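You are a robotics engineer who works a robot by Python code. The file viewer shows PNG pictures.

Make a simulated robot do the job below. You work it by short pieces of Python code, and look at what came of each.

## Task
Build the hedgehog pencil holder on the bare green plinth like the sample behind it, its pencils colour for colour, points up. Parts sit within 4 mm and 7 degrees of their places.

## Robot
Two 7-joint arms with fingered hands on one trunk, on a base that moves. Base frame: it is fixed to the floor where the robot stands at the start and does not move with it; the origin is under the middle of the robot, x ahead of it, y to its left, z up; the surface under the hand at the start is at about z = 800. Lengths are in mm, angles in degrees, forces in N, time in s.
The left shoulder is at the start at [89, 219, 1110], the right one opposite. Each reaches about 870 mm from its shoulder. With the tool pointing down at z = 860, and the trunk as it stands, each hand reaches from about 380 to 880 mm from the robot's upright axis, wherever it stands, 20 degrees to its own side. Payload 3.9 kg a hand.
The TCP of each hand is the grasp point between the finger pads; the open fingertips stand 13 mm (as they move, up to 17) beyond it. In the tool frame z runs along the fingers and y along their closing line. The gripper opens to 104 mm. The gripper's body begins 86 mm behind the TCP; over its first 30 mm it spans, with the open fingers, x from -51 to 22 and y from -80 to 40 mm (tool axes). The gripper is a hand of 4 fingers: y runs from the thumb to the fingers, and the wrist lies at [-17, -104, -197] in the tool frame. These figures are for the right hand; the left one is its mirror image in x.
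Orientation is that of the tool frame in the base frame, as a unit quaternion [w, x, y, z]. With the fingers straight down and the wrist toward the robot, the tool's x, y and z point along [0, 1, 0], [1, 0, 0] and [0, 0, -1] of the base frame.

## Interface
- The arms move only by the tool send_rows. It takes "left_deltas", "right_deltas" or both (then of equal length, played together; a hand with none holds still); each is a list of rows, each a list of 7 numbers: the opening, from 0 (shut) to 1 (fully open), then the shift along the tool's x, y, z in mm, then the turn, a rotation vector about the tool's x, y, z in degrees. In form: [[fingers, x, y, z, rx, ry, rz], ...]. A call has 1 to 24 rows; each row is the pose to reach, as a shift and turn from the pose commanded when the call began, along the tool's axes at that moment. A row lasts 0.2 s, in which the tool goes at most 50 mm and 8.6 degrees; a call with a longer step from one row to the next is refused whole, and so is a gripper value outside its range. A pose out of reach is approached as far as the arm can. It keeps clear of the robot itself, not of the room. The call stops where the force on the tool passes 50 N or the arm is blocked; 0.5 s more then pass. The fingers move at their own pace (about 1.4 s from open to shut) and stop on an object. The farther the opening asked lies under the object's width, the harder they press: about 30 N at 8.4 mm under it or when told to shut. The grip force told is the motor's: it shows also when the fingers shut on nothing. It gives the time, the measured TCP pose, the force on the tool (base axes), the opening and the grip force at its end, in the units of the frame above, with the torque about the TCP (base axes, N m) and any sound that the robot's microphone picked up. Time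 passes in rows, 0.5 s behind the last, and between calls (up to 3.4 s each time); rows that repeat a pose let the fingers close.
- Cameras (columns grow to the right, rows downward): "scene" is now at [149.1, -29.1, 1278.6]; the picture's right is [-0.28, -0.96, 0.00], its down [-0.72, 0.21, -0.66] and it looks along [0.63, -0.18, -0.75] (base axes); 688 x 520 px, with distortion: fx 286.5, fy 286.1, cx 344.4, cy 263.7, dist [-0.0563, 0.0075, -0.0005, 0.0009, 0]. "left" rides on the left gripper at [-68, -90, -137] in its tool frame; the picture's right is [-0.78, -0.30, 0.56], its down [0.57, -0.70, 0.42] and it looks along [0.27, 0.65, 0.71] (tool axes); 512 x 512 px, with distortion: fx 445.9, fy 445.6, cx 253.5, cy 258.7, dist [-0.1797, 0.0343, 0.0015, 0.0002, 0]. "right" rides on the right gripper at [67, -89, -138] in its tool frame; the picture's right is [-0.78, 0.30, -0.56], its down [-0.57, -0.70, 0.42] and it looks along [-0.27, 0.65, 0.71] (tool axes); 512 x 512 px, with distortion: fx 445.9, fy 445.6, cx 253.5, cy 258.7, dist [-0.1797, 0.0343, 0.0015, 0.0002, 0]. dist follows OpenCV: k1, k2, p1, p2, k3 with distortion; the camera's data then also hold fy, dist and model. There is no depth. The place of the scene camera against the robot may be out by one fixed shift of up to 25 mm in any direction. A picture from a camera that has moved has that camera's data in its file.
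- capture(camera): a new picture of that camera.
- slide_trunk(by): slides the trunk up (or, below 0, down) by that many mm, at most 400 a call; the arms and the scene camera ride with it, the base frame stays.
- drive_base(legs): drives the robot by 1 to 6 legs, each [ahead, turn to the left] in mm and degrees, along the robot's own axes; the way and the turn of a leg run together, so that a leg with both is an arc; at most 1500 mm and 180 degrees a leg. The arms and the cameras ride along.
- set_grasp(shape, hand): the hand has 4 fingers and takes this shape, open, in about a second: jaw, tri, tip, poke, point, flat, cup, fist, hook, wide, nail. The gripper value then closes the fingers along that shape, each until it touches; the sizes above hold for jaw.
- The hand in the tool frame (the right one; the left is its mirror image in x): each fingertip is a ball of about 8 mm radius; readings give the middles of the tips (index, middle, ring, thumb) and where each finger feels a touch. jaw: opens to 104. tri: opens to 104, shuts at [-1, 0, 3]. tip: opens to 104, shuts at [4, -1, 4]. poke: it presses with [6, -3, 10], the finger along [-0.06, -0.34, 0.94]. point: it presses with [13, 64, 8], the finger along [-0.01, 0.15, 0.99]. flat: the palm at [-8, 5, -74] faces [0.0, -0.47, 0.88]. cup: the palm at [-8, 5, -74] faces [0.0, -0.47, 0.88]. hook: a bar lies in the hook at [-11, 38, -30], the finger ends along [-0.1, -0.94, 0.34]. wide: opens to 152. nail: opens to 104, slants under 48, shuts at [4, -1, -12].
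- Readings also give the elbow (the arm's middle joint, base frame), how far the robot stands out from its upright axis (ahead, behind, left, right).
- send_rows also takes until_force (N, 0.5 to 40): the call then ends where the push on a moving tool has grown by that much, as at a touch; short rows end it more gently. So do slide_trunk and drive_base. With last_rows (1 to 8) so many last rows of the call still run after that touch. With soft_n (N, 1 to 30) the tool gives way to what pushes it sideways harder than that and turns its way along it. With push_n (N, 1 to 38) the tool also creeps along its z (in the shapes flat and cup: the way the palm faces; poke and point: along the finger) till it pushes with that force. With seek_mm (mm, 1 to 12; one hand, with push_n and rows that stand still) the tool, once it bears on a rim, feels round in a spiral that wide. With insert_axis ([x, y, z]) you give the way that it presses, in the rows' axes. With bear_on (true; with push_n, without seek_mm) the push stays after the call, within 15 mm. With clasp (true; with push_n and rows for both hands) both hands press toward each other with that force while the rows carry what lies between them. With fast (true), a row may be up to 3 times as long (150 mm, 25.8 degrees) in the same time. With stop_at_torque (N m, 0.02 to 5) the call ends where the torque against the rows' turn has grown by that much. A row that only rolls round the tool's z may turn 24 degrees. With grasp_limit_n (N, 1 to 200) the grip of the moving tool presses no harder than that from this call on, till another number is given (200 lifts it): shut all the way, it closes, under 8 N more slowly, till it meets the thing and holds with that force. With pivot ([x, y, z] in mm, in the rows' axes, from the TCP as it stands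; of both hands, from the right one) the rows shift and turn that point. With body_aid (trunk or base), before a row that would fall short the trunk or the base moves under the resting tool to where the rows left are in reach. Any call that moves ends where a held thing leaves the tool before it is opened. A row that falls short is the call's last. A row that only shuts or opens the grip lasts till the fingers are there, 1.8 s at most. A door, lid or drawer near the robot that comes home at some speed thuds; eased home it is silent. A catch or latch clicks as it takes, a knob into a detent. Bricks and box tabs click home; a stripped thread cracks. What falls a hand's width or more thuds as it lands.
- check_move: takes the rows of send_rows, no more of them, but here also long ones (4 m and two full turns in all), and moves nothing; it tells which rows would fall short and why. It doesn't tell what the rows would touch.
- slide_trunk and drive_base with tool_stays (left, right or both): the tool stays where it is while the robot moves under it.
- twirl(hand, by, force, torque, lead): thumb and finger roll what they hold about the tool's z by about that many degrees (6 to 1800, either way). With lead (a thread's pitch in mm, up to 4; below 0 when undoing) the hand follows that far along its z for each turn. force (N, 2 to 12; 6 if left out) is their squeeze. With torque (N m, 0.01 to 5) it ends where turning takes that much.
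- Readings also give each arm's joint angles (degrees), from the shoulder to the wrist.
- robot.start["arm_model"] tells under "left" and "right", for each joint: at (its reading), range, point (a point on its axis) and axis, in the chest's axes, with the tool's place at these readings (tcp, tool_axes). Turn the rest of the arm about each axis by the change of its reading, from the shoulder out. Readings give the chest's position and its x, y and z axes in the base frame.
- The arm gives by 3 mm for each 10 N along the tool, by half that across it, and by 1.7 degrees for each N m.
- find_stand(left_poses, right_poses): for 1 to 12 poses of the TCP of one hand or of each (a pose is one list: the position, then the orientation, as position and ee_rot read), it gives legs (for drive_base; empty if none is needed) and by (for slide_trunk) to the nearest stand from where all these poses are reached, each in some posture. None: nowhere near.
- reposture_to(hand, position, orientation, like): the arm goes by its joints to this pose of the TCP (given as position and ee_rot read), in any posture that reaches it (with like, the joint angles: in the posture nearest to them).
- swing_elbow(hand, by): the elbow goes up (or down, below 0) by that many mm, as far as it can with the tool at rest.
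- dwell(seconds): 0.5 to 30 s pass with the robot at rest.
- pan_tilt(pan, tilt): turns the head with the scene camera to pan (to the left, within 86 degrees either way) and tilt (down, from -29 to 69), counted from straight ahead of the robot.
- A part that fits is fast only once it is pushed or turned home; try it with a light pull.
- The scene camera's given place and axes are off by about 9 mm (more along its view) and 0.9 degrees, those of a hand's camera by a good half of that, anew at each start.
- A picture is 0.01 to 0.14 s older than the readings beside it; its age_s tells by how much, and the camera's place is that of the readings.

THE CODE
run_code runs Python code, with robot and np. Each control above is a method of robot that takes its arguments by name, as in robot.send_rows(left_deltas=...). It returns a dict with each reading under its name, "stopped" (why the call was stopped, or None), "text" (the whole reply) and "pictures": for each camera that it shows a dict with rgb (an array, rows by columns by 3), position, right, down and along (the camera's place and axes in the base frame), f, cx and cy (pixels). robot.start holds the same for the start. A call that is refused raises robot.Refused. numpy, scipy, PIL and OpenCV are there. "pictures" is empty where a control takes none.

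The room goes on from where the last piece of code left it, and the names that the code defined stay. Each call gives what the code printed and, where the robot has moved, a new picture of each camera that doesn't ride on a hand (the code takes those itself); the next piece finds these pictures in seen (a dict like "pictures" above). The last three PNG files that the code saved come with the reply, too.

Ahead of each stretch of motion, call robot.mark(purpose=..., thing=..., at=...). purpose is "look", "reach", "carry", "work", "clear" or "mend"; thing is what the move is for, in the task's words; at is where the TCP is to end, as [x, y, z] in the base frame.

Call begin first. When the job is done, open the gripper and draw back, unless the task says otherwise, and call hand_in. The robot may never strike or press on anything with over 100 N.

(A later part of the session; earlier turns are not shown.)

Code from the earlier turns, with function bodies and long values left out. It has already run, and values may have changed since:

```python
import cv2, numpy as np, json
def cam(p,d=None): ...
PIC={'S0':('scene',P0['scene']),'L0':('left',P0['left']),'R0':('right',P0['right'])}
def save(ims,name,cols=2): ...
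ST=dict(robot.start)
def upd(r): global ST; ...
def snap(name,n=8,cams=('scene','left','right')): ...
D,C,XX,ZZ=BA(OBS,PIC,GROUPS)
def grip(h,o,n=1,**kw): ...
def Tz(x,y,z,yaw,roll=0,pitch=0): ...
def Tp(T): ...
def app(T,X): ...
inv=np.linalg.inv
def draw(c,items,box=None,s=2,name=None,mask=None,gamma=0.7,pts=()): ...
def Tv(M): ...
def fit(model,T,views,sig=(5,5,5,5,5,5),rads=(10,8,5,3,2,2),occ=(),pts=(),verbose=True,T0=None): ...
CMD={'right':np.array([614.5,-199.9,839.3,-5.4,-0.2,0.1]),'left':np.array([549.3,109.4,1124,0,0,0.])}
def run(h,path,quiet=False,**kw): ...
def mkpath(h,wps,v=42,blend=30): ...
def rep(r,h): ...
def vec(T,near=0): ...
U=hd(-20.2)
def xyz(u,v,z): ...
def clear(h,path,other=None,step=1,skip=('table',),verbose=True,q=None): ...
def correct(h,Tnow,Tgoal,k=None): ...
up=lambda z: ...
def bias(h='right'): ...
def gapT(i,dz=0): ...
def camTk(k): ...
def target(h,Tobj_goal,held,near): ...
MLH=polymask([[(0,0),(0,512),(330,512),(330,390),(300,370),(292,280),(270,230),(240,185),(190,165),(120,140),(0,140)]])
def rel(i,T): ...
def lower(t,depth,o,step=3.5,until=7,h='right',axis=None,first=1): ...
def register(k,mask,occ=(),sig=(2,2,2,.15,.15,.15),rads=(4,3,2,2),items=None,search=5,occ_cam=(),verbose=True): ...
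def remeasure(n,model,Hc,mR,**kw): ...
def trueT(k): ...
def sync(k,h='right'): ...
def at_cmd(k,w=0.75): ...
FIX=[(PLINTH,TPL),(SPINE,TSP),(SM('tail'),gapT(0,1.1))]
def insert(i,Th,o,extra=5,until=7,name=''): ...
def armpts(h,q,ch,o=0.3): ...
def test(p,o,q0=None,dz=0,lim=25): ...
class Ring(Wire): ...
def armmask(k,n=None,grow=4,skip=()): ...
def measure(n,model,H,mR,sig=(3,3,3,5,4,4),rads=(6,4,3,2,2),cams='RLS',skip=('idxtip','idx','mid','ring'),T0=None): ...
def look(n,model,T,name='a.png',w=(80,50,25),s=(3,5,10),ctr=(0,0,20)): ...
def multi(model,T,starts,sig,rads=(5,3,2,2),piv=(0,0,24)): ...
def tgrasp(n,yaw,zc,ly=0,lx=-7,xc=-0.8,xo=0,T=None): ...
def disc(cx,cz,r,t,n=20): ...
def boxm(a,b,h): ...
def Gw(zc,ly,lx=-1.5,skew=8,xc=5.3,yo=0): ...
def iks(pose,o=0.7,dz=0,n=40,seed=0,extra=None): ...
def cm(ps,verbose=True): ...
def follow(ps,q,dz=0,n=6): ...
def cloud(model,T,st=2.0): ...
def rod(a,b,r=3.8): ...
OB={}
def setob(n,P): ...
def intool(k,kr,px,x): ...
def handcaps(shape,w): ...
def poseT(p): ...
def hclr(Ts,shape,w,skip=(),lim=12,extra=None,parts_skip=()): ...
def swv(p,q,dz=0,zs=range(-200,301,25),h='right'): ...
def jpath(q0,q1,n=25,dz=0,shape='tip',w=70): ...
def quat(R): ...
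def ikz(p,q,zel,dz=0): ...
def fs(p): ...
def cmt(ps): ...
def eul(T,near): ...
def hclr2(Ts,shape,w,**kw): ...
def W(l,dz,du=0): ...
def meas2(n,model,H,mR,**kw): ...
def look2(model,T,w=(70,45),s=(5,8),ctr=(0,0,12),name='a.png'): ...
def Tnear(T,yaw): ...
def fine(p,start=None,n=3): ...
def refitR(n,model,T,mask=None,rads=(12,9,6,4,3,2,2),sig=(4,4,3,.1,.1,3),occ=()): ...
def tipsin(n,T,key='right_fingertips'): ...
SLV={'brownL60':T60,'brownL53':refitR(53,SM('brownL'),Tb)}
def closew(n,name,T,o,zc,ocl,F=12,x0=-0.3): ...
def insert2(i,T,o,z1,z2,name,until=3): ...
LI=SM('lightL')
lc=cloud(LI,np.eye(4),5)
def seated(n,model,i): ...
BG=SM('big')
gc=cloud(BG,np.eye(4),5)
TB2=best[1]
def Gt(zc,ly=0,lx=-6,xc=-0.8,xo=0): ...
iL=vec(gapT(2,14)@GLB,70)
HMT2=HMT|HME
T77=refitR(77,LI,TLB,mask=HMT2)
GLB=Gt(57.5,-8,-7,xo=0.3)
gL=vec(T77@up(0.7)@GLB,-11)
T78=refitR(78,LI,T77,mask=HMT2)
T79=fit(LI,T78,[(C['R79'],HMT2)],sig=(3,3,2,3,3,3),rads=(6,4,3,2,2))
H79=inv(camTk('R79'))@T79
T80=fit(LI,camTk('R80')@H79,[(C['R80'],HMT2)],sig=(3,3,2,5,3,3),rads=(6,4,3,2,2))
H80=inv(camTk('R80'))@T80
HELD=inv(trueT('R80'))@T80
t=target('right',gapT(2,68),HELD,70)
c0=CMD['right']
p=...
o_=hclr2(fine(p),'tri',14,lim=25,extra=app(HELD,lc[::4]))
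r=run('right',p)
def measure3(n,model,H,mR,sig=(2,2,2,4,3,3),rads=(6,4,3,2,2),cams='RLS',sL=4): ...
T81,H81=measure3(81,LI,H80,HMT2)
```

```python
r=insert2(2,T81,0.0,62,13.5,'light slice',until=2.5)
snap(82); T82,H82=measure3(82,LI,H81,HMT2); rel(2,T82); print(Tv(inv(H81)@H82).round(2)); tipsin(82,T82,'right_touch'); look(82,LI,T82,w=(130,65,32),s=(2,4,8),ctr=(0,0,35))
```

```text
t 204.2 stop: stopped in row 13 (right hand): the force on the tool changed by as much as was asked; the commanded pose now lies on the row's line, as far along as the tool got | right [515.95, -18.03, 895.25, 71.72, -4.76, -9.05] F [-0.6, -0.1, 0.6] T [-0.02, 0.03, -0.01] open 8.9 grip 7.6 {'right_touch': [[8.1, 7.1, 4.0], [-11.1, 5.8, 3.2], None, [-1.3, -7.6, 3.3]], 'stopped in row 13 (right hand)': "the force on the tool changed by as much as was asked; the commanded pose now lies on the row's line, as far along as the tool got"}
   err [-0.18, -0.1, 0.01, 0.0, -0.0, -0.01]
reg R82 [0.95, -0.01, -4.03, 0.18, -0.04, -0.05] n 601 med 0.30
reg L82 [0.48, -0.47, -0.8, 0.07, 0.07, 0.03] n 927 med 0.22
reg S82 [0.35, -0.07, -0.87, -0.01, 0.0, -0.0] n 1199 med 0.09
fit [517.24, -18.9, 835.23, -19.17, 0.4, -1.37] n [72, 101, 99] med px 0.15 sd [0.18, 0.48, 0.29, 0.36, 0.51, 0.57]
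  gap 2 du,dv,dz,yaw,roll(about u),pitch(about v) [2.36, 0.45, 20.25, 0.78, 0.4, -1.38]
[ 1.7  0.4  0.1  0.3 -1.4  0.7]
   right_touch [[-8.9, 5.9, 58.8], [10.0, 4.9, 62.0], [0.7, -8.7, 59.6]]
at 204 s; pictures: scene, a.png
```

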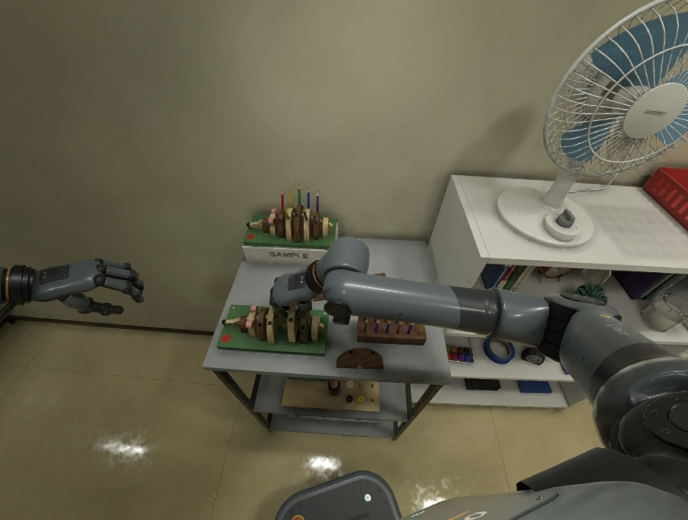

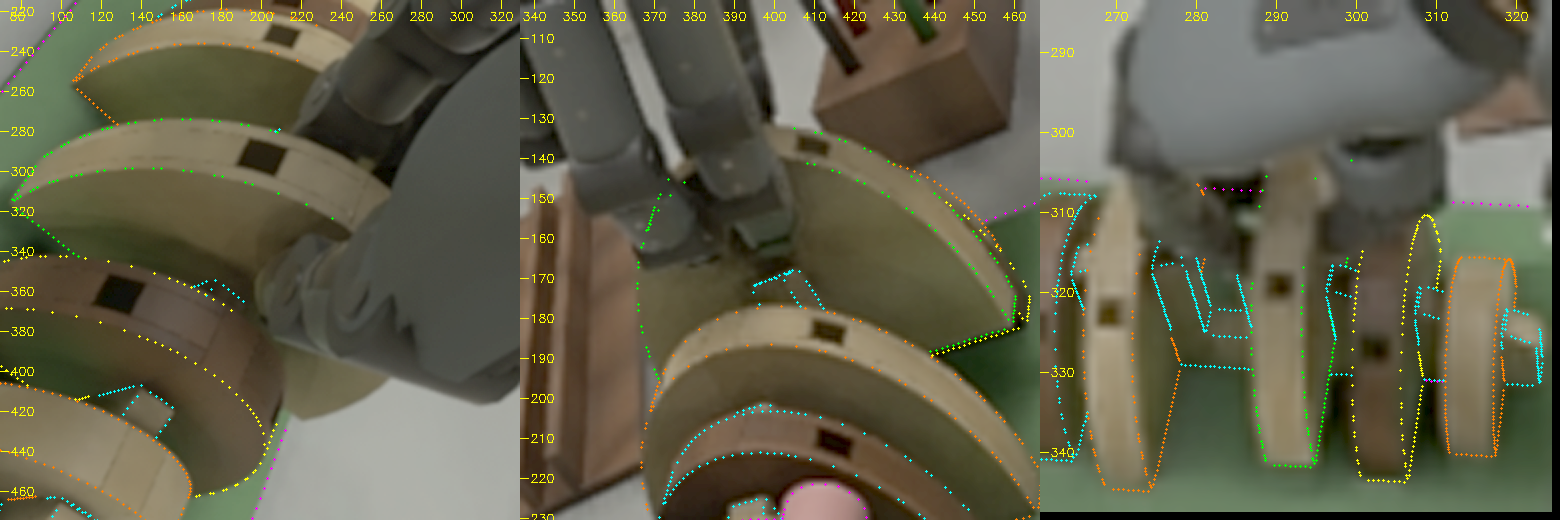

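```python
t=correct('right',T82,gapT(2,21.3)); c0=CMD['right']
r=run('right',[np.r_[c0+[0,0,1.2,0,0,0]+(t-c0)*0.3,0],np.r_[t,0],np.r_[t,0]])
snap(83); T83,H83=measure3(83,LI,H82,HMT2); rel(2,T83); print(Tv(inv(H82)@H83).round(2))
```

```text
t 204.9 stop: None | right [515.65, -17.91, 897.06, 71.34, -4.19, -7.64] F [-0.7, 0.4, -0.3] T [0.0, -0.03, -0.03] open 8.9 grip 8.2 {'right_touch': [[7.9, 7.1, 3.6], [-11.0, 6.1, 2.3], None, [-0.9, -8.2, 2.7]]}
   err [0.38, -0.28, 0.77, 0.35, 0.18, 0.02]
reg R83 [-0.57, -0.24, -3.65, 0.13, -0.04, -0.03] n 612 med 0.28
reg L83 [0.39, -0.72, -1.14, 0.13, 0.07, -0.01] n 922 med 0.21
reg S83 [0.36, 0.05, -0.76, -0.01, 0.0, -0.0] n 1196 med 0.10
fit [514.3, -18.21, 835.85, -19.73, 0.32, 0.13] n [74, 94, 95] med px 0.11 sd [0.18, 0.45, 0.28, 0.34, 0.52, 0.56]
  gap 2 du,dv,dz,yaw,roll(about u),pitch(about v) [-0.64, 0.1, 20.87, 0.22, 0.32, 0.13]
[-0.2  0.4  0.   0.5  0.1 -0.1]
at 205 s; pictures: scene
```

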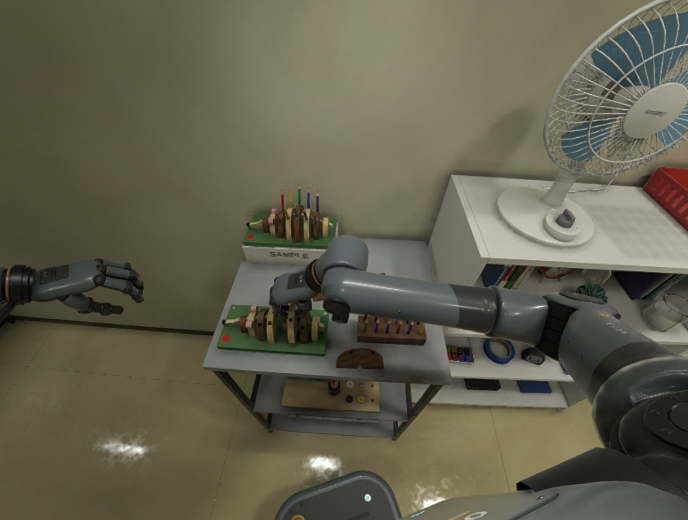

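```python
t=correct('right',T83,gapT(2,20.8))
r=lower(t,9,0.0,step=2.3,until=2.5,first=0)
snap(84); T84,H84=measure3(84,LI,H83,HMT2); rel(2,T84); print(Tv(inv(H83)@H84).round(2)); tipsin(84,T84,'right_touch'); look(84,LI,T84,w=(130,65,32),s=(2,4,8),ctr=(0,0,35))
```

```text
t 206.8 stop: stopped in row 5 (right hand): the force on the tool changed by as much as was asked; the commanded pose now lies on the row's line, as far along as the tool got | right [516.24, -16.86, 889.19, 70.78, -4.18, -7.81] F [0.6, -0.3, 0.4] T [-0.07, 0.01, 0.01] open 9.7 grip 8.1 {'right_touch': [[8.0, 7.8, 3.6], [-11.2, 6.6, 2.8], None, [0.5, -9.0, 4.4]], 'stopped in row 5 (right hand)': "the force on the tool changed by as much as was asked; the commanded pose now lies on the row's line, as far along as the tool got"}
   err [0.0, 0.0, 0.0, 0.0, 0.0, 0.0]
reg R84 [0.48, -0.23, -4.29, 0.1, -0.16, -0.06] n 597 med 0.34
reg L84 [0.31, -0.78, -1.1, 0.11, 0.08, 0.01] n 910 med 0.21
reg S84 [0.28, 0.02, -0.69, -0.01, 0.0, -0.01] n 1161 med 0.10
fit [514.58, -18.07, 828.82, -20.71, -0.72, 0.2] n [73, 88, 96] med px 0.13 sd [0.18, 0.47, 0.3, 0.35, 0.53, 0.57]
  gap 2 du,dv,dz,yaw,roll(about u),pitch(about v) [-0.42, 0.33, 13.84, -0.76, -0.73, 0.2]
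[-0.4 -0.5  0.  -0.9  0.2 -0.5]
   right_touch [[-8.6, 6.1, 59.2], [10.3, 5.4, 62.5], [-0.4, -10.3, 58.0]]
at 207 s; pictures: scene, a.png
```

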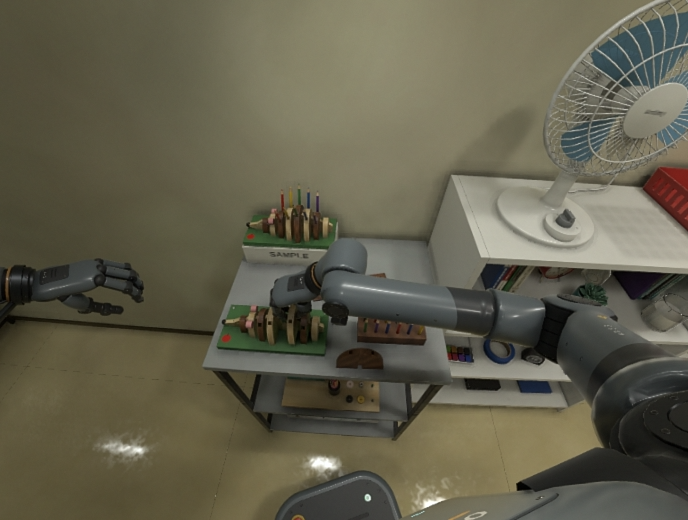

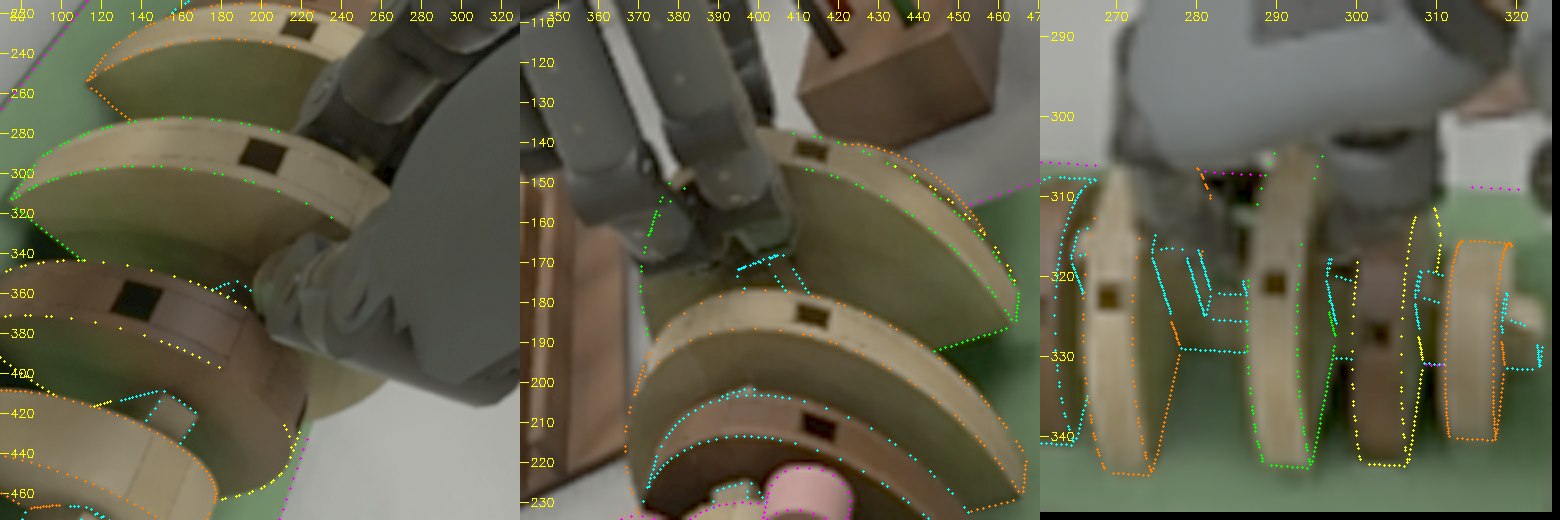

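```python
robot.mark(purpose='clear',thing='light slice',at=CMD['right'][:3].tolist())
r=grip('right',0.26)
def seated3(n,model,i,mR):
    snap(n); views=[]
    for k,m in (('R',mR),('L',None),('S',None)):
        kk=k+str(n); m=m if m is not None else (armmask(kk,grow=1)|MLH if k=='L' else armmask(kk,grow=2))
        register(kk,m,occ=[(model,gapT(i,1.2))],search=5 if k=='R' else 3); views.append((C[kk],m))
    measure.views=views
    T=multi(model,gapT(i,0),[(0,0,z,0,0,0) for z in (1,5,10,14)],sig=(1,1,4,2,2,2)); rel(i,T); look(n,model,T,w=(130,65,32),s=(2,4,8),ctr=(0,0,35)); return T
T85=seated3(85,LI,2,HMT2)
```

```text
t 208.4 stop: None | right [514.84, -13.58, 892.11, 70.96, -4.19, -7.8] F [1.5, 6.1, 4.4] T [-0.01, 0.01, -0.04] open 28.5 grip 0.1 {'right_mean force': [1.15, 2.59, 1.77], 'right_touch': [None, None, None, [4.0, -23.2, 11.4]]}
[[8.8, 21.1, 3.7], [-11.0, 21.1, 4.1], [-29.8, -7.2, -53.7], [0.6, -20.0, 1.6]]
reg R85 [1.33, 0.76, -3.35, 0.05, -0.13, -0.08] n 639 med 0.29
reg L85 [-0.15, 0.16, -0.81, 0.05, 0.02, -0.01] n 913 med 0.22
reg S85 [0.24, 0.03, -0.67, -0.01, 0.0, -0.01] n 1147 med 0.09
best 150.5 0.09 (0, 0, 1, 0, 0, 0)
  gap 2 du,dv,dz,yaw,roll(about u),pitch(about v) [0.02, 0.11, 0.52, 0.83, -0.84, -0.67]
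at 208 s; pictures: scene, a.png
```

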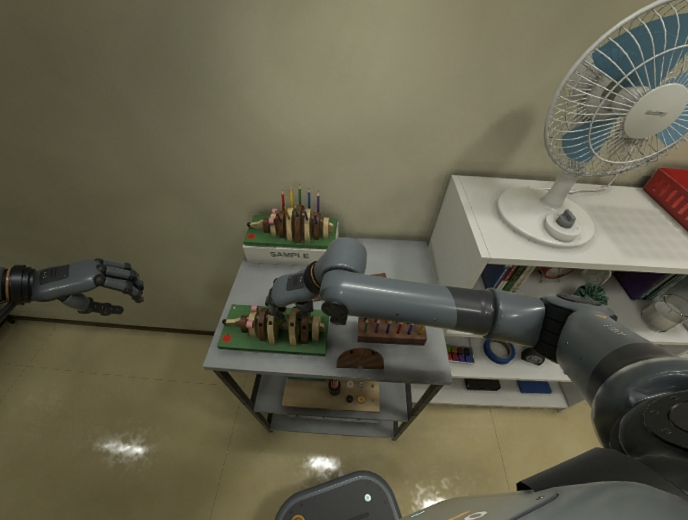

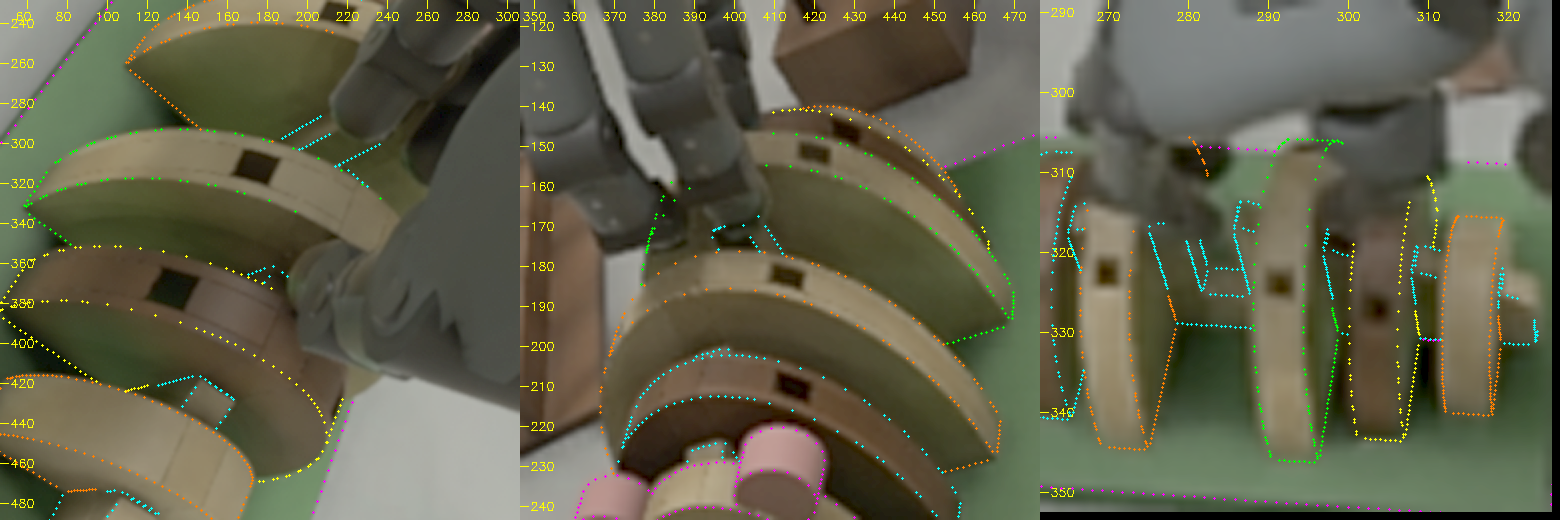

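```python
FIX.append((LI,gapT(2,1.2))); setob('lightB',cloud(LI,gapT(2,1.2)))
GBG=Gt(66.5,0,-4,xo=-0.4); TBn=Tnear(TB2,-108); gB=vec(TBn@GBG,-18); c0=CMD['right'].copy(); print(gB)
p=mkpath('right',[np.r_[c0+[0,0,38,0,0,0],.26,22],np.r_[(c0[:2]+gB[:2])/2,940,(c0[3:]+gB[3:])/2,.3],np.r_[gB+[0,0,58,0,0,0],.3],np.r_[gB+[0,0,36,0,0,0],.3,20]],blend=[12,50,15])
print(len(p),hclr2(fine(p)[4:],'tri',30,lim=20),hclr2([poseT(gB)],'tri',30,lim=25)); _=clear('right',np.vstack([p,np.r_[gB,.3]])); assert cm(list(p)+[gB])
robot.mark(purpose='mend',thing='big slice',at=gB[:3].tolist())
r=run('right',p); print(ST['right_joint angles'],ST['right_elbow'],ST['right_fingertips'])
snap(86); T86=refitR(86,BG,TBn,mask=HMT2); SLV['big86']=T86; tipsin(86,T86)
register('L86',armmask('L86',grow=2)|MLH,search=3)
save([draw(C['R86'],[(BG,T86)],(0,150,350,512),2,None,gamma=0.55),draw(C['L86'],FIX,(320,120,500,300),4,None,gamma=0.55)],'a.png')
```

```text
[ 388.3 -140.3  869.4  -18.2   -4.     0. ]
15 {'big:thumbtip': 17.8} {'big:idxtip': 7.6, 'big:thumbtip': 7.5, 'big:ring': 23.9, 'big:thumb': 12.7, 'big:mid': 15.6, 'big:idx': 15.6, 'big:midtip': 7.6}
right ik err 0.0 q [-23.2  15.6 -40.6 126.  -35.8 -74.3  56.3] elbow [ -31.2 -275.8 1004.3] {'block': (22, 'idx', 15), 'tab2': (55, 'thumbtip', 15)}
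    every row is in reach
t 212.0 stop: None | right [388.27, -141.92, 905.5, -17.76, -4.09, -0.2] F [-0.1, -0.3, 0.3] T [0.01, -0.01, 0.0] open 31.0 grip 0.1 {}
   err [-0.02, -1.66, 0.15, 0.47, -0.11, -0.2]
[-7.8, 36.2, -50.3, 134.2, -23.3, -88.6, 72.9] [48.3, -376.3, 1026.8] [[9.2, 23.6, 3.7], [-11.0, 23.3, 4.4], [-29.8, -7.2, -53.7], [-0.2, -24.2, 3.5]]
fit [388.33, -140.26, 798.93, -108.22, -0.07, 0.0] was [388.09, -141.46, 799.86, -108.22] score 144 med 0.14
   right_fingertips [[-7.8, 24.1, 104.6], [12.4, 24.0, 103.9], [31.3, -10.5, 159.7], [2.0, -23.5, 101.3]]
reg L86 [-0.9, -0.28, -0.56, 0.11, 0.02, -0.01] n 1037 med 0.21
at 212 s; pictures: scene, a.png
```

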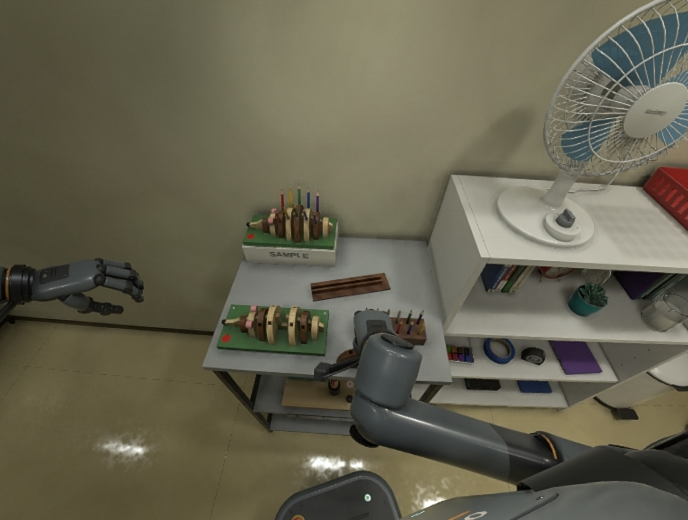

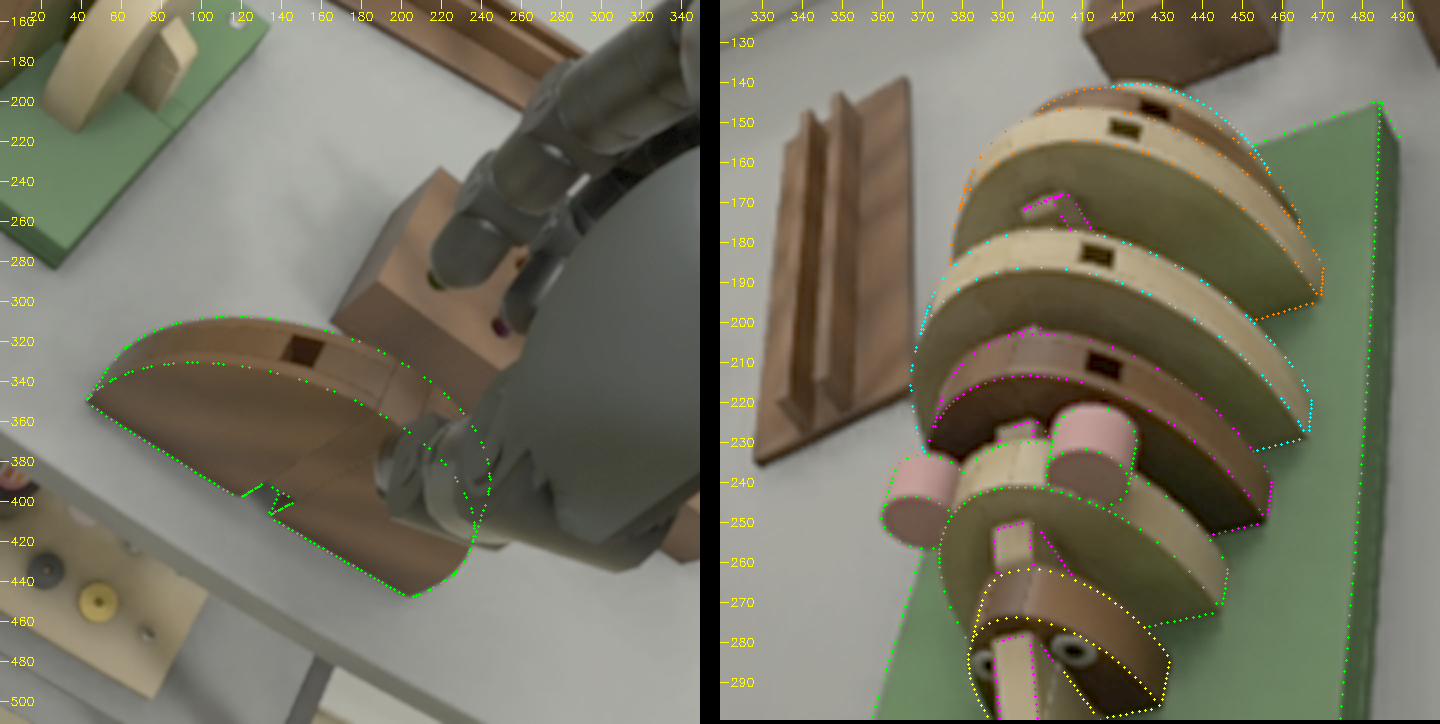

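```python
sync('R86'); gB=vec(T86@GBG,-18); print(gB)
r=run('right',mkpath('right',[np.r_[gB+[0,0,24,0,0,0],.29,18],np.r_[gB,.28,13]],blend=6),until_force=2.5); print(ST['right_joint angles'],ST['right_elbow'])
snap(87,cams=('right',)); T87=refitR(87,BG,T86,mask=HMT2); o=tipsin(87,T87)
```

```text
sync [-0.02, -1.66, 0.15, 0.47, -0.11, -0.2]
[ 388.6 -139.1  868.4  -18.2   -3.9    0. ]
t 213.9 stop: None | right [388.58, -138.12, 869.36, -18.28, -4.06, -0.12] F [1.5, 0.1, 1.0] T [-0.01, -0.01, 0.0] open 30.6 grip 0.1 {}
   err [-0.01, 0.96, 0.93, -0.06, -0.12, -0.12]
[-8.6, 36.1, -52.0, 128.3, -25.5, -83.7, 76.7] [42.4, -372.5, 1028.7]
fit [388.99, -139.25, 799.05, -108.33, -0.11, -0.01] was [388.33, -140.26, 798.93, -108.22] score 115 med 0.23
   right_fingertips [[-9.6, 21.7, 67.8], [9.5, 21.0, 67.7], [28.8, -12.0, 123.4], [-0.7, -24.8, 65.1]]
at 214 s; pictures: scene
```

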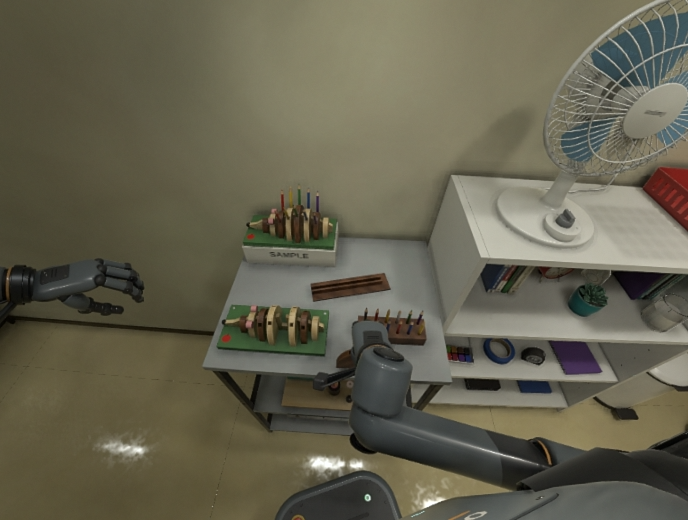

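```python
c0=CMD['right']+np.r_[T87[:3,:3]@np.array([0.3,1.0,0.3]),0,0,0]
r=run('right',[np.r_[c0,0.22]]+[np.r_[c0,0.0]]*4,grasp_limit_n=9); print(ST['right_fingertips'])
snap(88,cams=('right',)); T88=fit(BG,T87,[(C['R88'],HMT2)],sig=(3,3,2,3,3,3),rads=(6,4,3,2,2)); H88=inv(camTk('R88'))@T88; tipsin(88,T88,'right_touch')
iB=vec(gapT(3,76)@GBG,70); robot.mark(purpose='carry',thing='big slice',at=iB[:3].tolist())
r=run('right',[np.r_[c0+[0,0,z,0,0,0],0] for z in (3,7,12)]); print(ST['right_fingertips'])
snap(89,cams=('right',)); T89=fit(BG,camTk('R89')@H88,[(C['R89'],HMT2)],sig=(3,3,2,5,3,3),rads=(6,4,3,2,2)); H89=inv(camTk('R89'))@T89; tipsin(89,T89,'right_touch'); print(Tv(inv(H88)@H89).round(2))
save([draw(C['R88'],[(BG,T88)],(50,200,310,460),3,None,gamma=0.6),draw(C['R89'],[(BG,camTk('R89')@H88)],(50,200,310,460),3,None,gamma=0.6)],'a.png')
```

```text
t 215.9 stop: None | right [389.29, -138.38, 869.85, -18.33, -4.05, -0.12] F [0.7, 0.0, 0.1] T [0.02, -0.05, -0.02] open 8.7 grip 9.3 {'right_mean force': [0.08, 0.18, 0.53], 'right_touch': [[8.2, 4.9, 3.7], [-10.4, 6.3, 2.6], None, [0.1, -7.9, 3.0]]}
   err [-0.15, 1.3, 1.13, -0.11, -0.12, -0.12]
[[6.9, 11.7, 3.6], [-11.1, 12.6, 3.0], [-30.2, -7.4, -60.2], [-0.6, -14.9, 2.4]]
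fit [388.91, -138.97, 798.86, -106.47, 0.3, -0.05] n [149] med px 0.12 sd [0.18, 0.33, 0.73, 0.22, 0.45, 0.21]
   right_touch [[-8.6, 6.0, 67.6], [10.0, 6.7, 68.8], [-1.0, -7.1, 67.5]]
t 216.9 stop: None | right [389.41, -138.85, 880.69, -18.31, -4.02, -0.03] F [-0.4, -0.1, -0.9] T [-0.03, 0.03, -0.06] open 9.1 grip 9.0 {'right_touch': [[8.4, 5.2, 4.0], [-10.5, 5.7, 3.2], None, [0.0, -7.7, 3.0]]}
   err [-0.03, 0.84, -0.03, -0.1, -0.09, -0.04]
[[6.9, 11.7, 3.6], [-11.1, 12.6, 3.0], [-30.0, -4.0, -64.3], [-0.5, -14.8, 3.1]]
fit [387.14, -141.09, 809.88, -106.64, -0.97, -2.04] n [152] med px 0.14 sd [0.19, 0.32, 0.72, 0.23, 0.44, 0.21]
   right_touch [[-8.6, 6.1, 67.6], [10.3, 6.0, 67.8], [-0.6, -7.1, 67.2]]
[ 2.2 -1.3  0.2 -1.2 -2.1 -0.2]
at 217 s; pictures: scene, a.png
```

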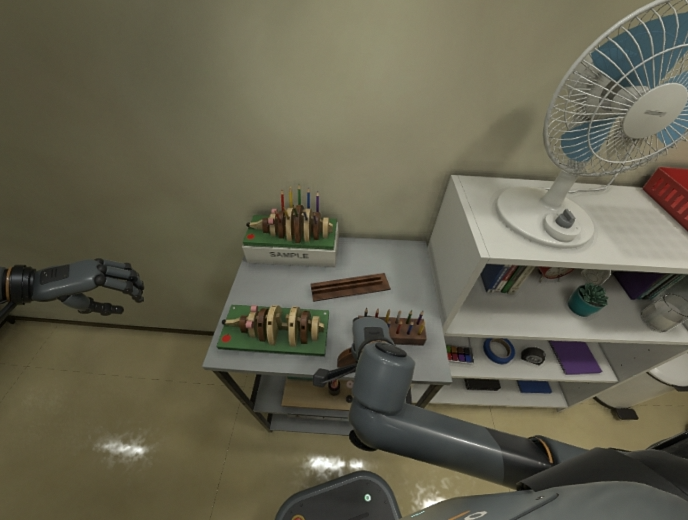

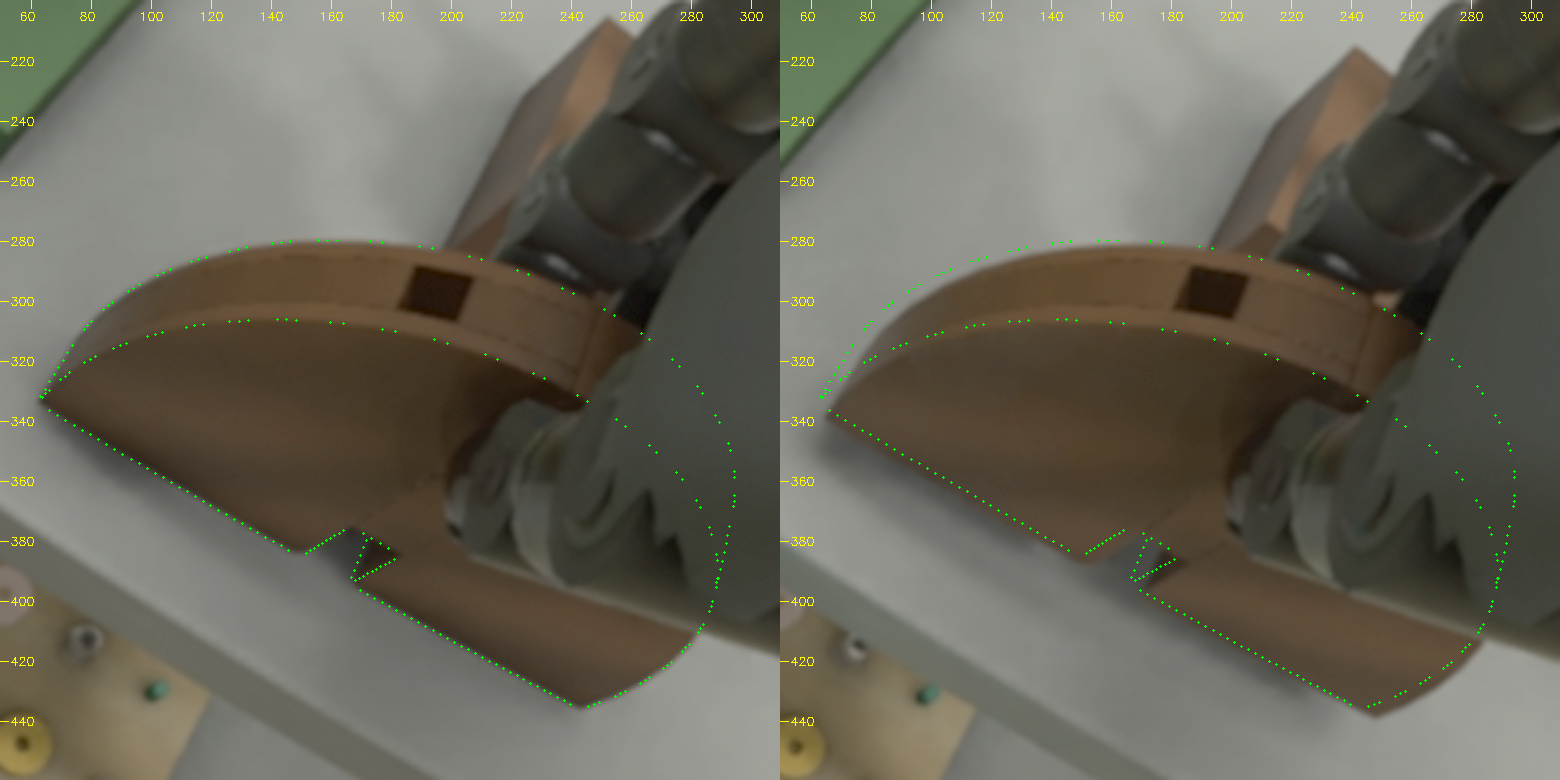

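```python
r=upd(robot.dwell(seconds=0.8)); rep(r,'right')
snap(90,cams=('right',)); T90=fit(BG,camTk('R90')@H89,[(C['R90'],HMT2)],sig=(3,3,2,5,3,3),rads=(6,4,3,2,2)); H90=inv(camTk('R90'))@T90; print(Tv(inv(H89)@H90).round(2))
OB.pop('big'); HELD=inv(trueT('R90'))@T90
t=target('right',gapT(3,78),HELD,70); print(t); c0=CMD['right']
p=mkpath('right',[np.r_[c0+[4,8,62,0,0,0],0,24],np.r_[xyz(-40,-125,t[2]+8),25,t[4],t[5],0],np.r_[t+[0,0,12,0,0,0],0,26],np.r_[t,0,14]],blend=[30,50,10],v=30)
o_=hclr2(fine(p),'tri',14,lim=25,extra=app(HELD,gc[::4])); print(len(p),o_); _=clear('right',p); cm(list(p))
```

```text
t 217.7 stop: None | right [389.53, -138.76, 880.61, -18.32, -4.04, -0.03] F [-0.1, 0.3, -0.5] T [0.01, -0.01, 0.02] open 9.1 grip 9.1 {'right_mean force': [-0.06, 0.25, -0.7], 'right_touch': [[8.2, 5.7, 4.0], [-10.7, 5.3, 2.7], None, [0.1, -8.6, 3.2]]}
fit [387.29, -141.01, 809.77, -106.65, -0.95, -2.07] n [152] med px 0.15 sd [0.17, 0.33, 0.72, 0.23, 0.44, 0.22]
[ 0.  0. -0.  0. -0. -0.]
[523.3   5.4 963.9  68.4  -4.9   2.1]
16 {'lightB:held': 12.8, 'lightL:held': 12.8, 'spine:held': 16.3}
right ik err 0.0 q [ 32.7  35.1 -41.1 111.1  59.5 -65.3 -10.3] elbow [ 252.2 -356.  1082.2] {'block': (41, 'idx', 0)}
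    every row is in reach
at 218 s; pictures: scene
```

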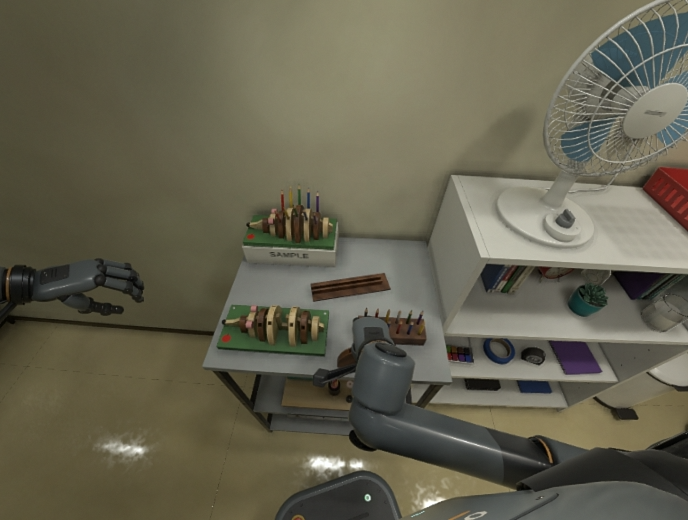

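```python
t2=t-[0,0,11,0,0,0]
p=mkpath('right',[np.r_[c0+[4,8,62,0,0,0],0,24],np.r_[xyz(-40,-125,t[2]+8),25,t[4],t[5],0],np.r_[t+[0,0,12,0,0,0],0,26],np.r_[t2,0,14]],blend=[30,50,10],v=30)
o_=hclr2(fine(p),'tri',14,lim=25,extra=app(HELD,gc[::4])); assert min(o_.values())>4 and cm(list(p))
r=run('right',p); print(ST['right_joint angles'],ST['right_elbow']); assert not r['stopped']
snap(91); T91,H91=measure3(91,BG,H90,HMT2); rel(3,T91); print(Tv(inv(H90)@H91).round(2)); tipsin(91,T91,'right_touch'); look(91,BG,T91,w=(130,65,32),s=(2,4,8),ctr=(0,0,20))
```

```text
every row is in reach
t 221.4 stop: None | right [524.25, 5.96, 952.05, 68.11, -4.87, 2.28] F [0.4, 0.4, -1.1] T [-0.02, 0.02, 0.01] open 7.3 grip 8.9 {'right_touch': [[9.2, 4.9, 4.2], [-10.9, 5.5, 4.9], None, [0.3, -9.8, 2.9]]}
   err [0.95, 0.56, -0.84, -0.31, 0.06, 0.21]
[35.0, 38.2, -45.2, 110.3, 61.2, -60.8, -8.8] [259.7, -365.4, 1095.4]
reg R91 [1.25, -0.73, -3.99, 0.03, -0.01, 0.0] n 664 med 0.22
reg L91 [-0.88, -0.25, -0.84, 0.12, 0.01, -0.03] n 948 med 0.21
reg S91 [0.26, 0.04, -0.62, -0.01, 0.01, 0.0] n 1284 med 0.09
fit [521.79, 6.42, 883.88, -20.46, 1.57, 1.81] n [145, 180, 176] med px 0.15 sd [0.13, 0.13, 0.18, 0.16, 0.31, 0.18]
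  gap 3 du,dv,dz,yaw,roll(about u),pitch(about v) [-2.01, 0.76, 68.9, -0.51, 1.57, 1.81]
[-1.9  1.9 -1.   1.6  1.6 -0.2]
   right_touch [[-9.4, 5.8, 68.1], [10.7, 5.9, 67.3], [-0.9, -9.2, 68.5]]
at 221 s; pictures: scene, a.png
```

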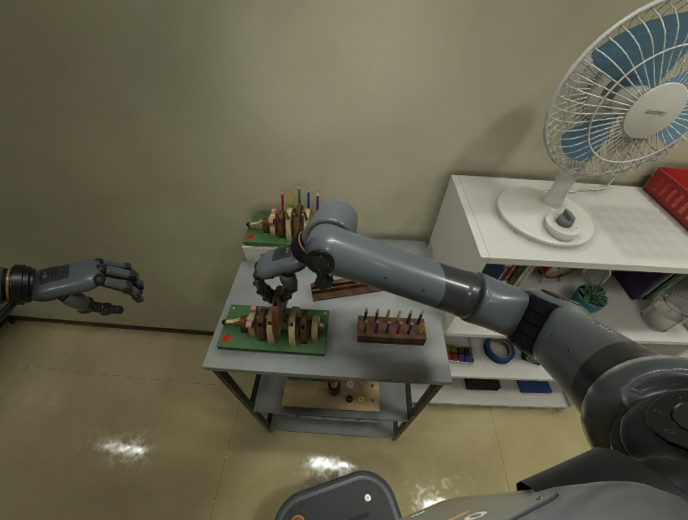

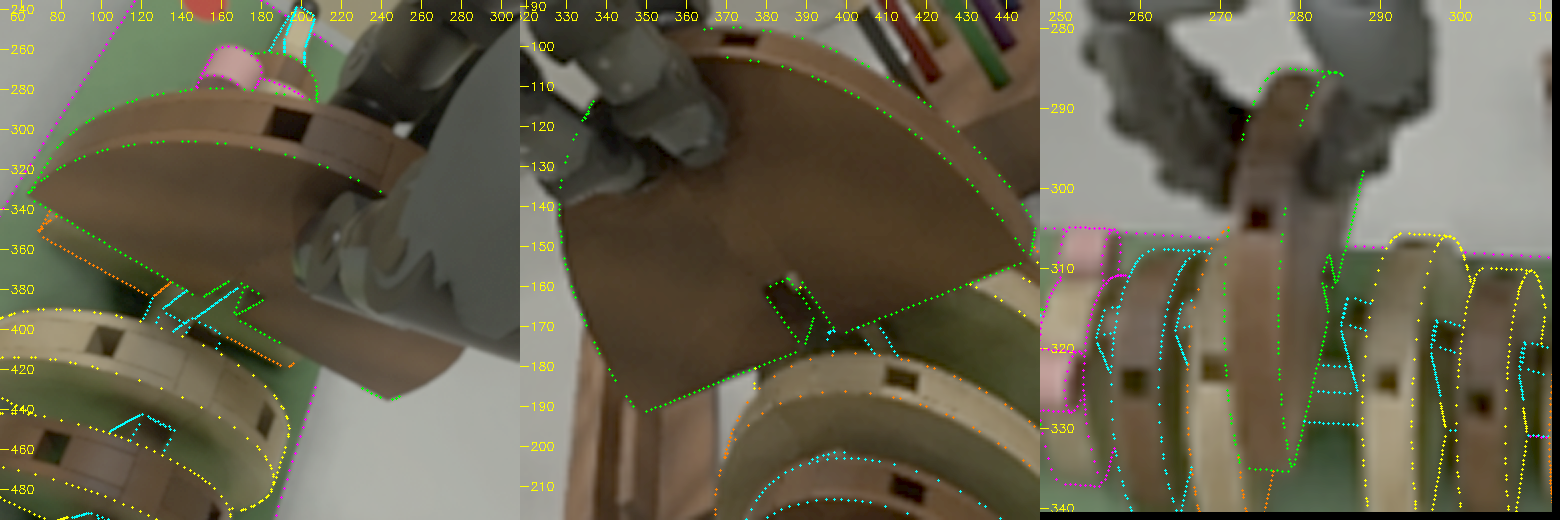

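```python
r=insert2(3,T91,0.0,64,23.5,'big slice',until=2.5)
snap(92); T92,H92=measure3(92,BG,H91,HMT2); rel(3,T92); print(Tv(inv(H91)@H92).round(2)); tipsin(92,T92,'right_touch'); look(92,BG,T92,w=(130,65,32),s=(2,4,8),ctr=(0,0,35))
```

```text
t 224.0 stop: None | right [524.42, 8.43, 908.02, 68.61, -3.27, 0.47] F [0.4, 0.2, -0.6] T [0.01, 0.0, 0.02] open 7.2 grip 9.0 {'right_touch': [[7.7, 4.9, 4.0], [-11.0, 5.8, 3.9], None, [0.3, -8.1, 3.4]]}
   err [0.89, 1.9, 0.52, -0.3, 0.12, 0.24]
reg R92 [0.01, 1.2, -4.04, -0.02, 0.01, 0.03] n 589 med 0.30
reg L92 [-0.82, -0.25, -0.53, 0.12, 0.02, -0.01] n 912 med 0.23
reg S92 [0.23, 0.02, -0.57, -0.01, 0.01, 0.0] n 1207 med 0.09
fit [523.02, 5.29, 838.21, -19.92, 0.62, 0.01] n [88, 101, 125] med px 0.12 sd [0.18, 0.24, 0.3, 0.22, 0.46, 0.23]
  gap 3 du,dv,dz,yaw,roll(about u),pitch(about v) [-0.47, 0.12, 23.23, 0.04, 0.62, 0.0]
[-0.1  0.8 -0.1  0.7 -0.   0.1]
   right_touch [[-7.8, 5.9, 68.3], [10.9, 6.3, 68.3], [-0.7, -7.3, 68.2]]
at 224 s; pictures: scene, a.png
```

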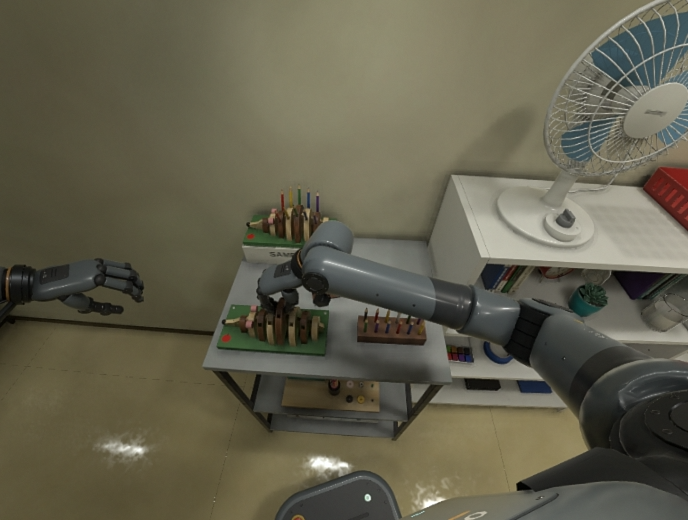

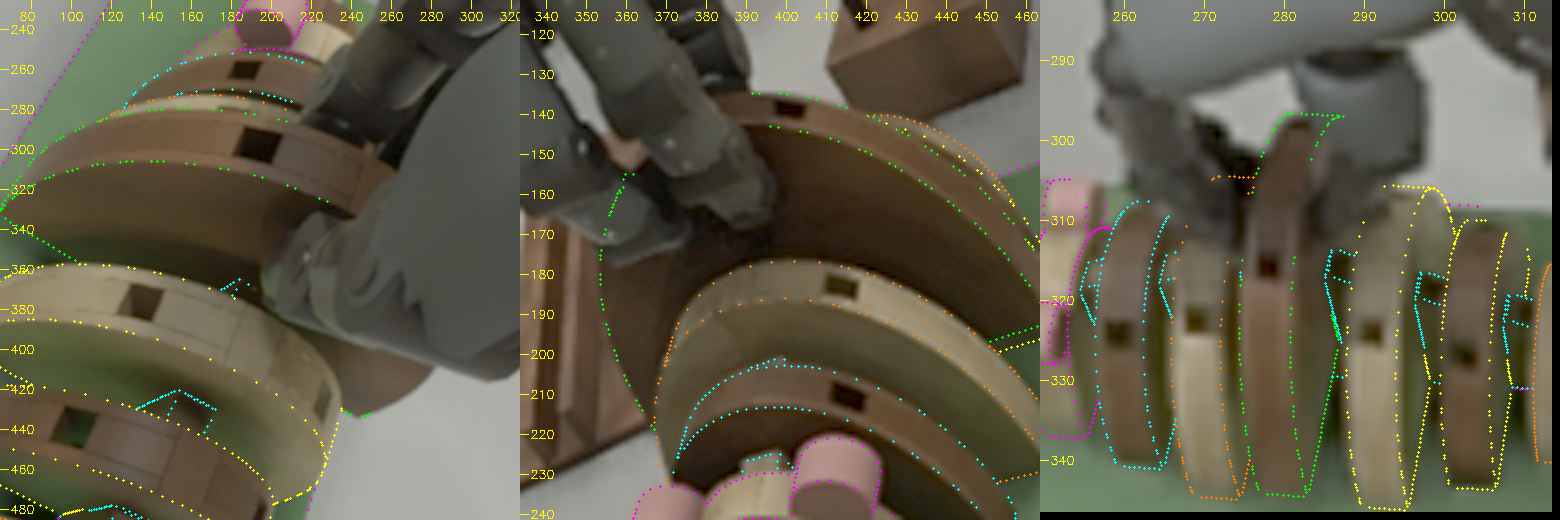

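```python
t=correct('right',T92,gapT(3,23)@Tz(-0.15,0,0,0))
r=lower(t,7.7,0.0,step=2.0,until=2.5,first=0)
snap(93); T93,H93=measure3(93,BG,H92,HMT2); rel(3,T93); print(Tv(inv(H92)@H93).round(2)); tipsin(93,T93,'right_touch'); look(93,BG,T93,w=(130,65,32),s=(2,4,8),ctr=(0,0,35))
```

```text
t 225.3 stop: None | right [524.48, 8.14, 899.85, 68.64, -2.82, 0.39] F [-0.4, -0.1, 0.0] T [-0.01, 0.01, 0.03] open 7.2 grip 8.8 {'right_touch': [[7.1, 5.2, 3.9], [-11.4, 6.9, 3.7], None, [0.6, -9.1, 4.4]]}
   err [0.44, 1.12, 0.31, -0.23, -0.05, 0.17]
reg R93 [0.37, 0.54, -3.21, -0.07, -0.0, 0.04] n 577 med 0.35
reg L93 [-0.76, -0.35, -0.4, 0.11, 0.02, 0.01] n 919 med 0.22
reg S93 [0.2, 0.04, -0.56, -0.01, 0.0, 0.0] n 1159 med 0.09
fit [523.41, 5.06, 829.92, -19.89, -0.11, -0.05] n [85, 108, 131] med px 0.15 sd [0.18, 0.33, 0.27, 0.26, 0.44, 0.3]
  gap 3 du,dv,dz,yaw,roll(about u),pitch(about v) [-0.02, 0.04, 14.94, 0.06, -0.11, -0.06]
[ 0.  -0.2 -0.  -0.2  0.   0. ]
   right_touch [[-7.2, 6.1, 68.4], [11.3, 7.3, 68.6], [-1.1, -8.3, 67.2]]
at 225 s; pictures: scene, a.png
```

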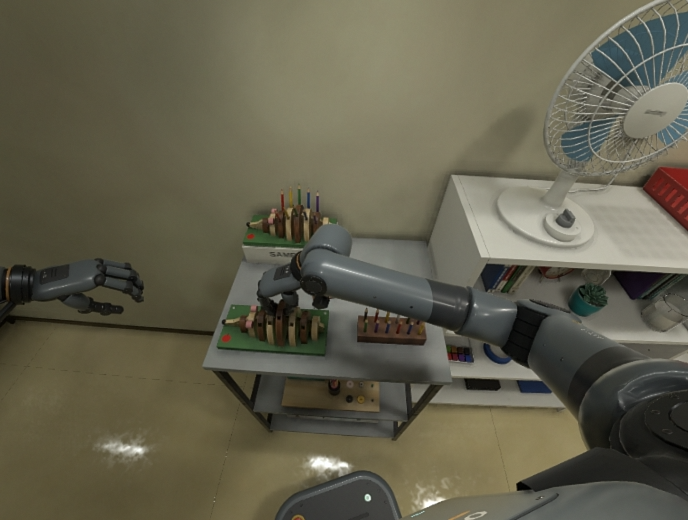

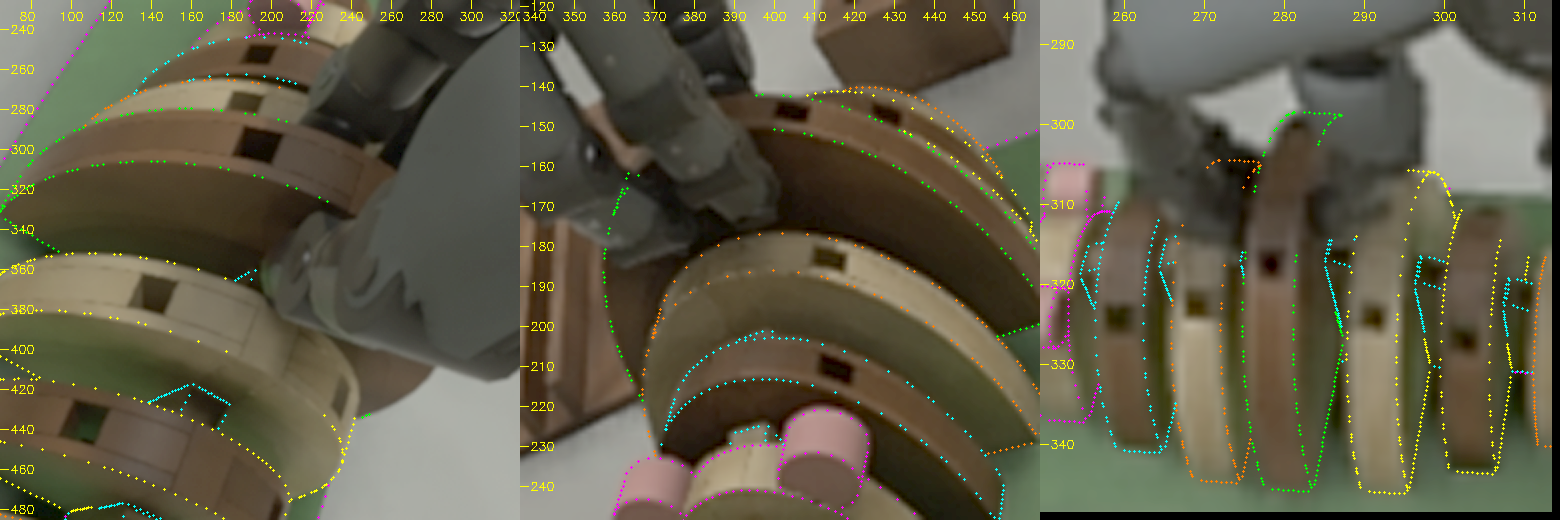

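```python
robot.mark(purpose='clear',thing='big slice',at=CMD['right'][:3].tolist())
r=grip('right',0.185)
T94=seated3(94,BG,3,HMT2)
```

```text
t 226.8 stop: None | right [525.24, 8.74, 901.02, 68.46, -2.82, 0.41] F [1.5, 1.5, 0.6] T [0.03, 0.02, 0.02] open 21.3 grip 0.0 {'right_mean force': [0.77, 1.36, 0.08], 'right_touch': [None, None, None, [4.1, -22.1, 9.9]]}
[[7.7, 17.9, 4.6], [-10.9, 18.0, 3.1], [-29.1, -7.2, -54.0], [0.3, -17.3, 2.2]]
reg R94 [0.01, 0.56, -3.21, 0.0, -0.06, -0.04] n 599 med 0.34
reg L94 [-0.81, 0.62, -1.32, 0.07, 0.02, -0.01] n 934 med 0.24
reg S94 [0.16, 0.09, -0.57, -0.01, 0.0, 0.0] n 1180 med 0.09
best 181.2 0.12 (0, 0, 1, 0, 0, 0)
  gap 3 du,dv,dz,yaw,roll(about u),pitch(about v) [-0.02, -0.25, 1.23, 0.52, -1.04, -0.39]
at 227 s; pictures: scene, a.png
```

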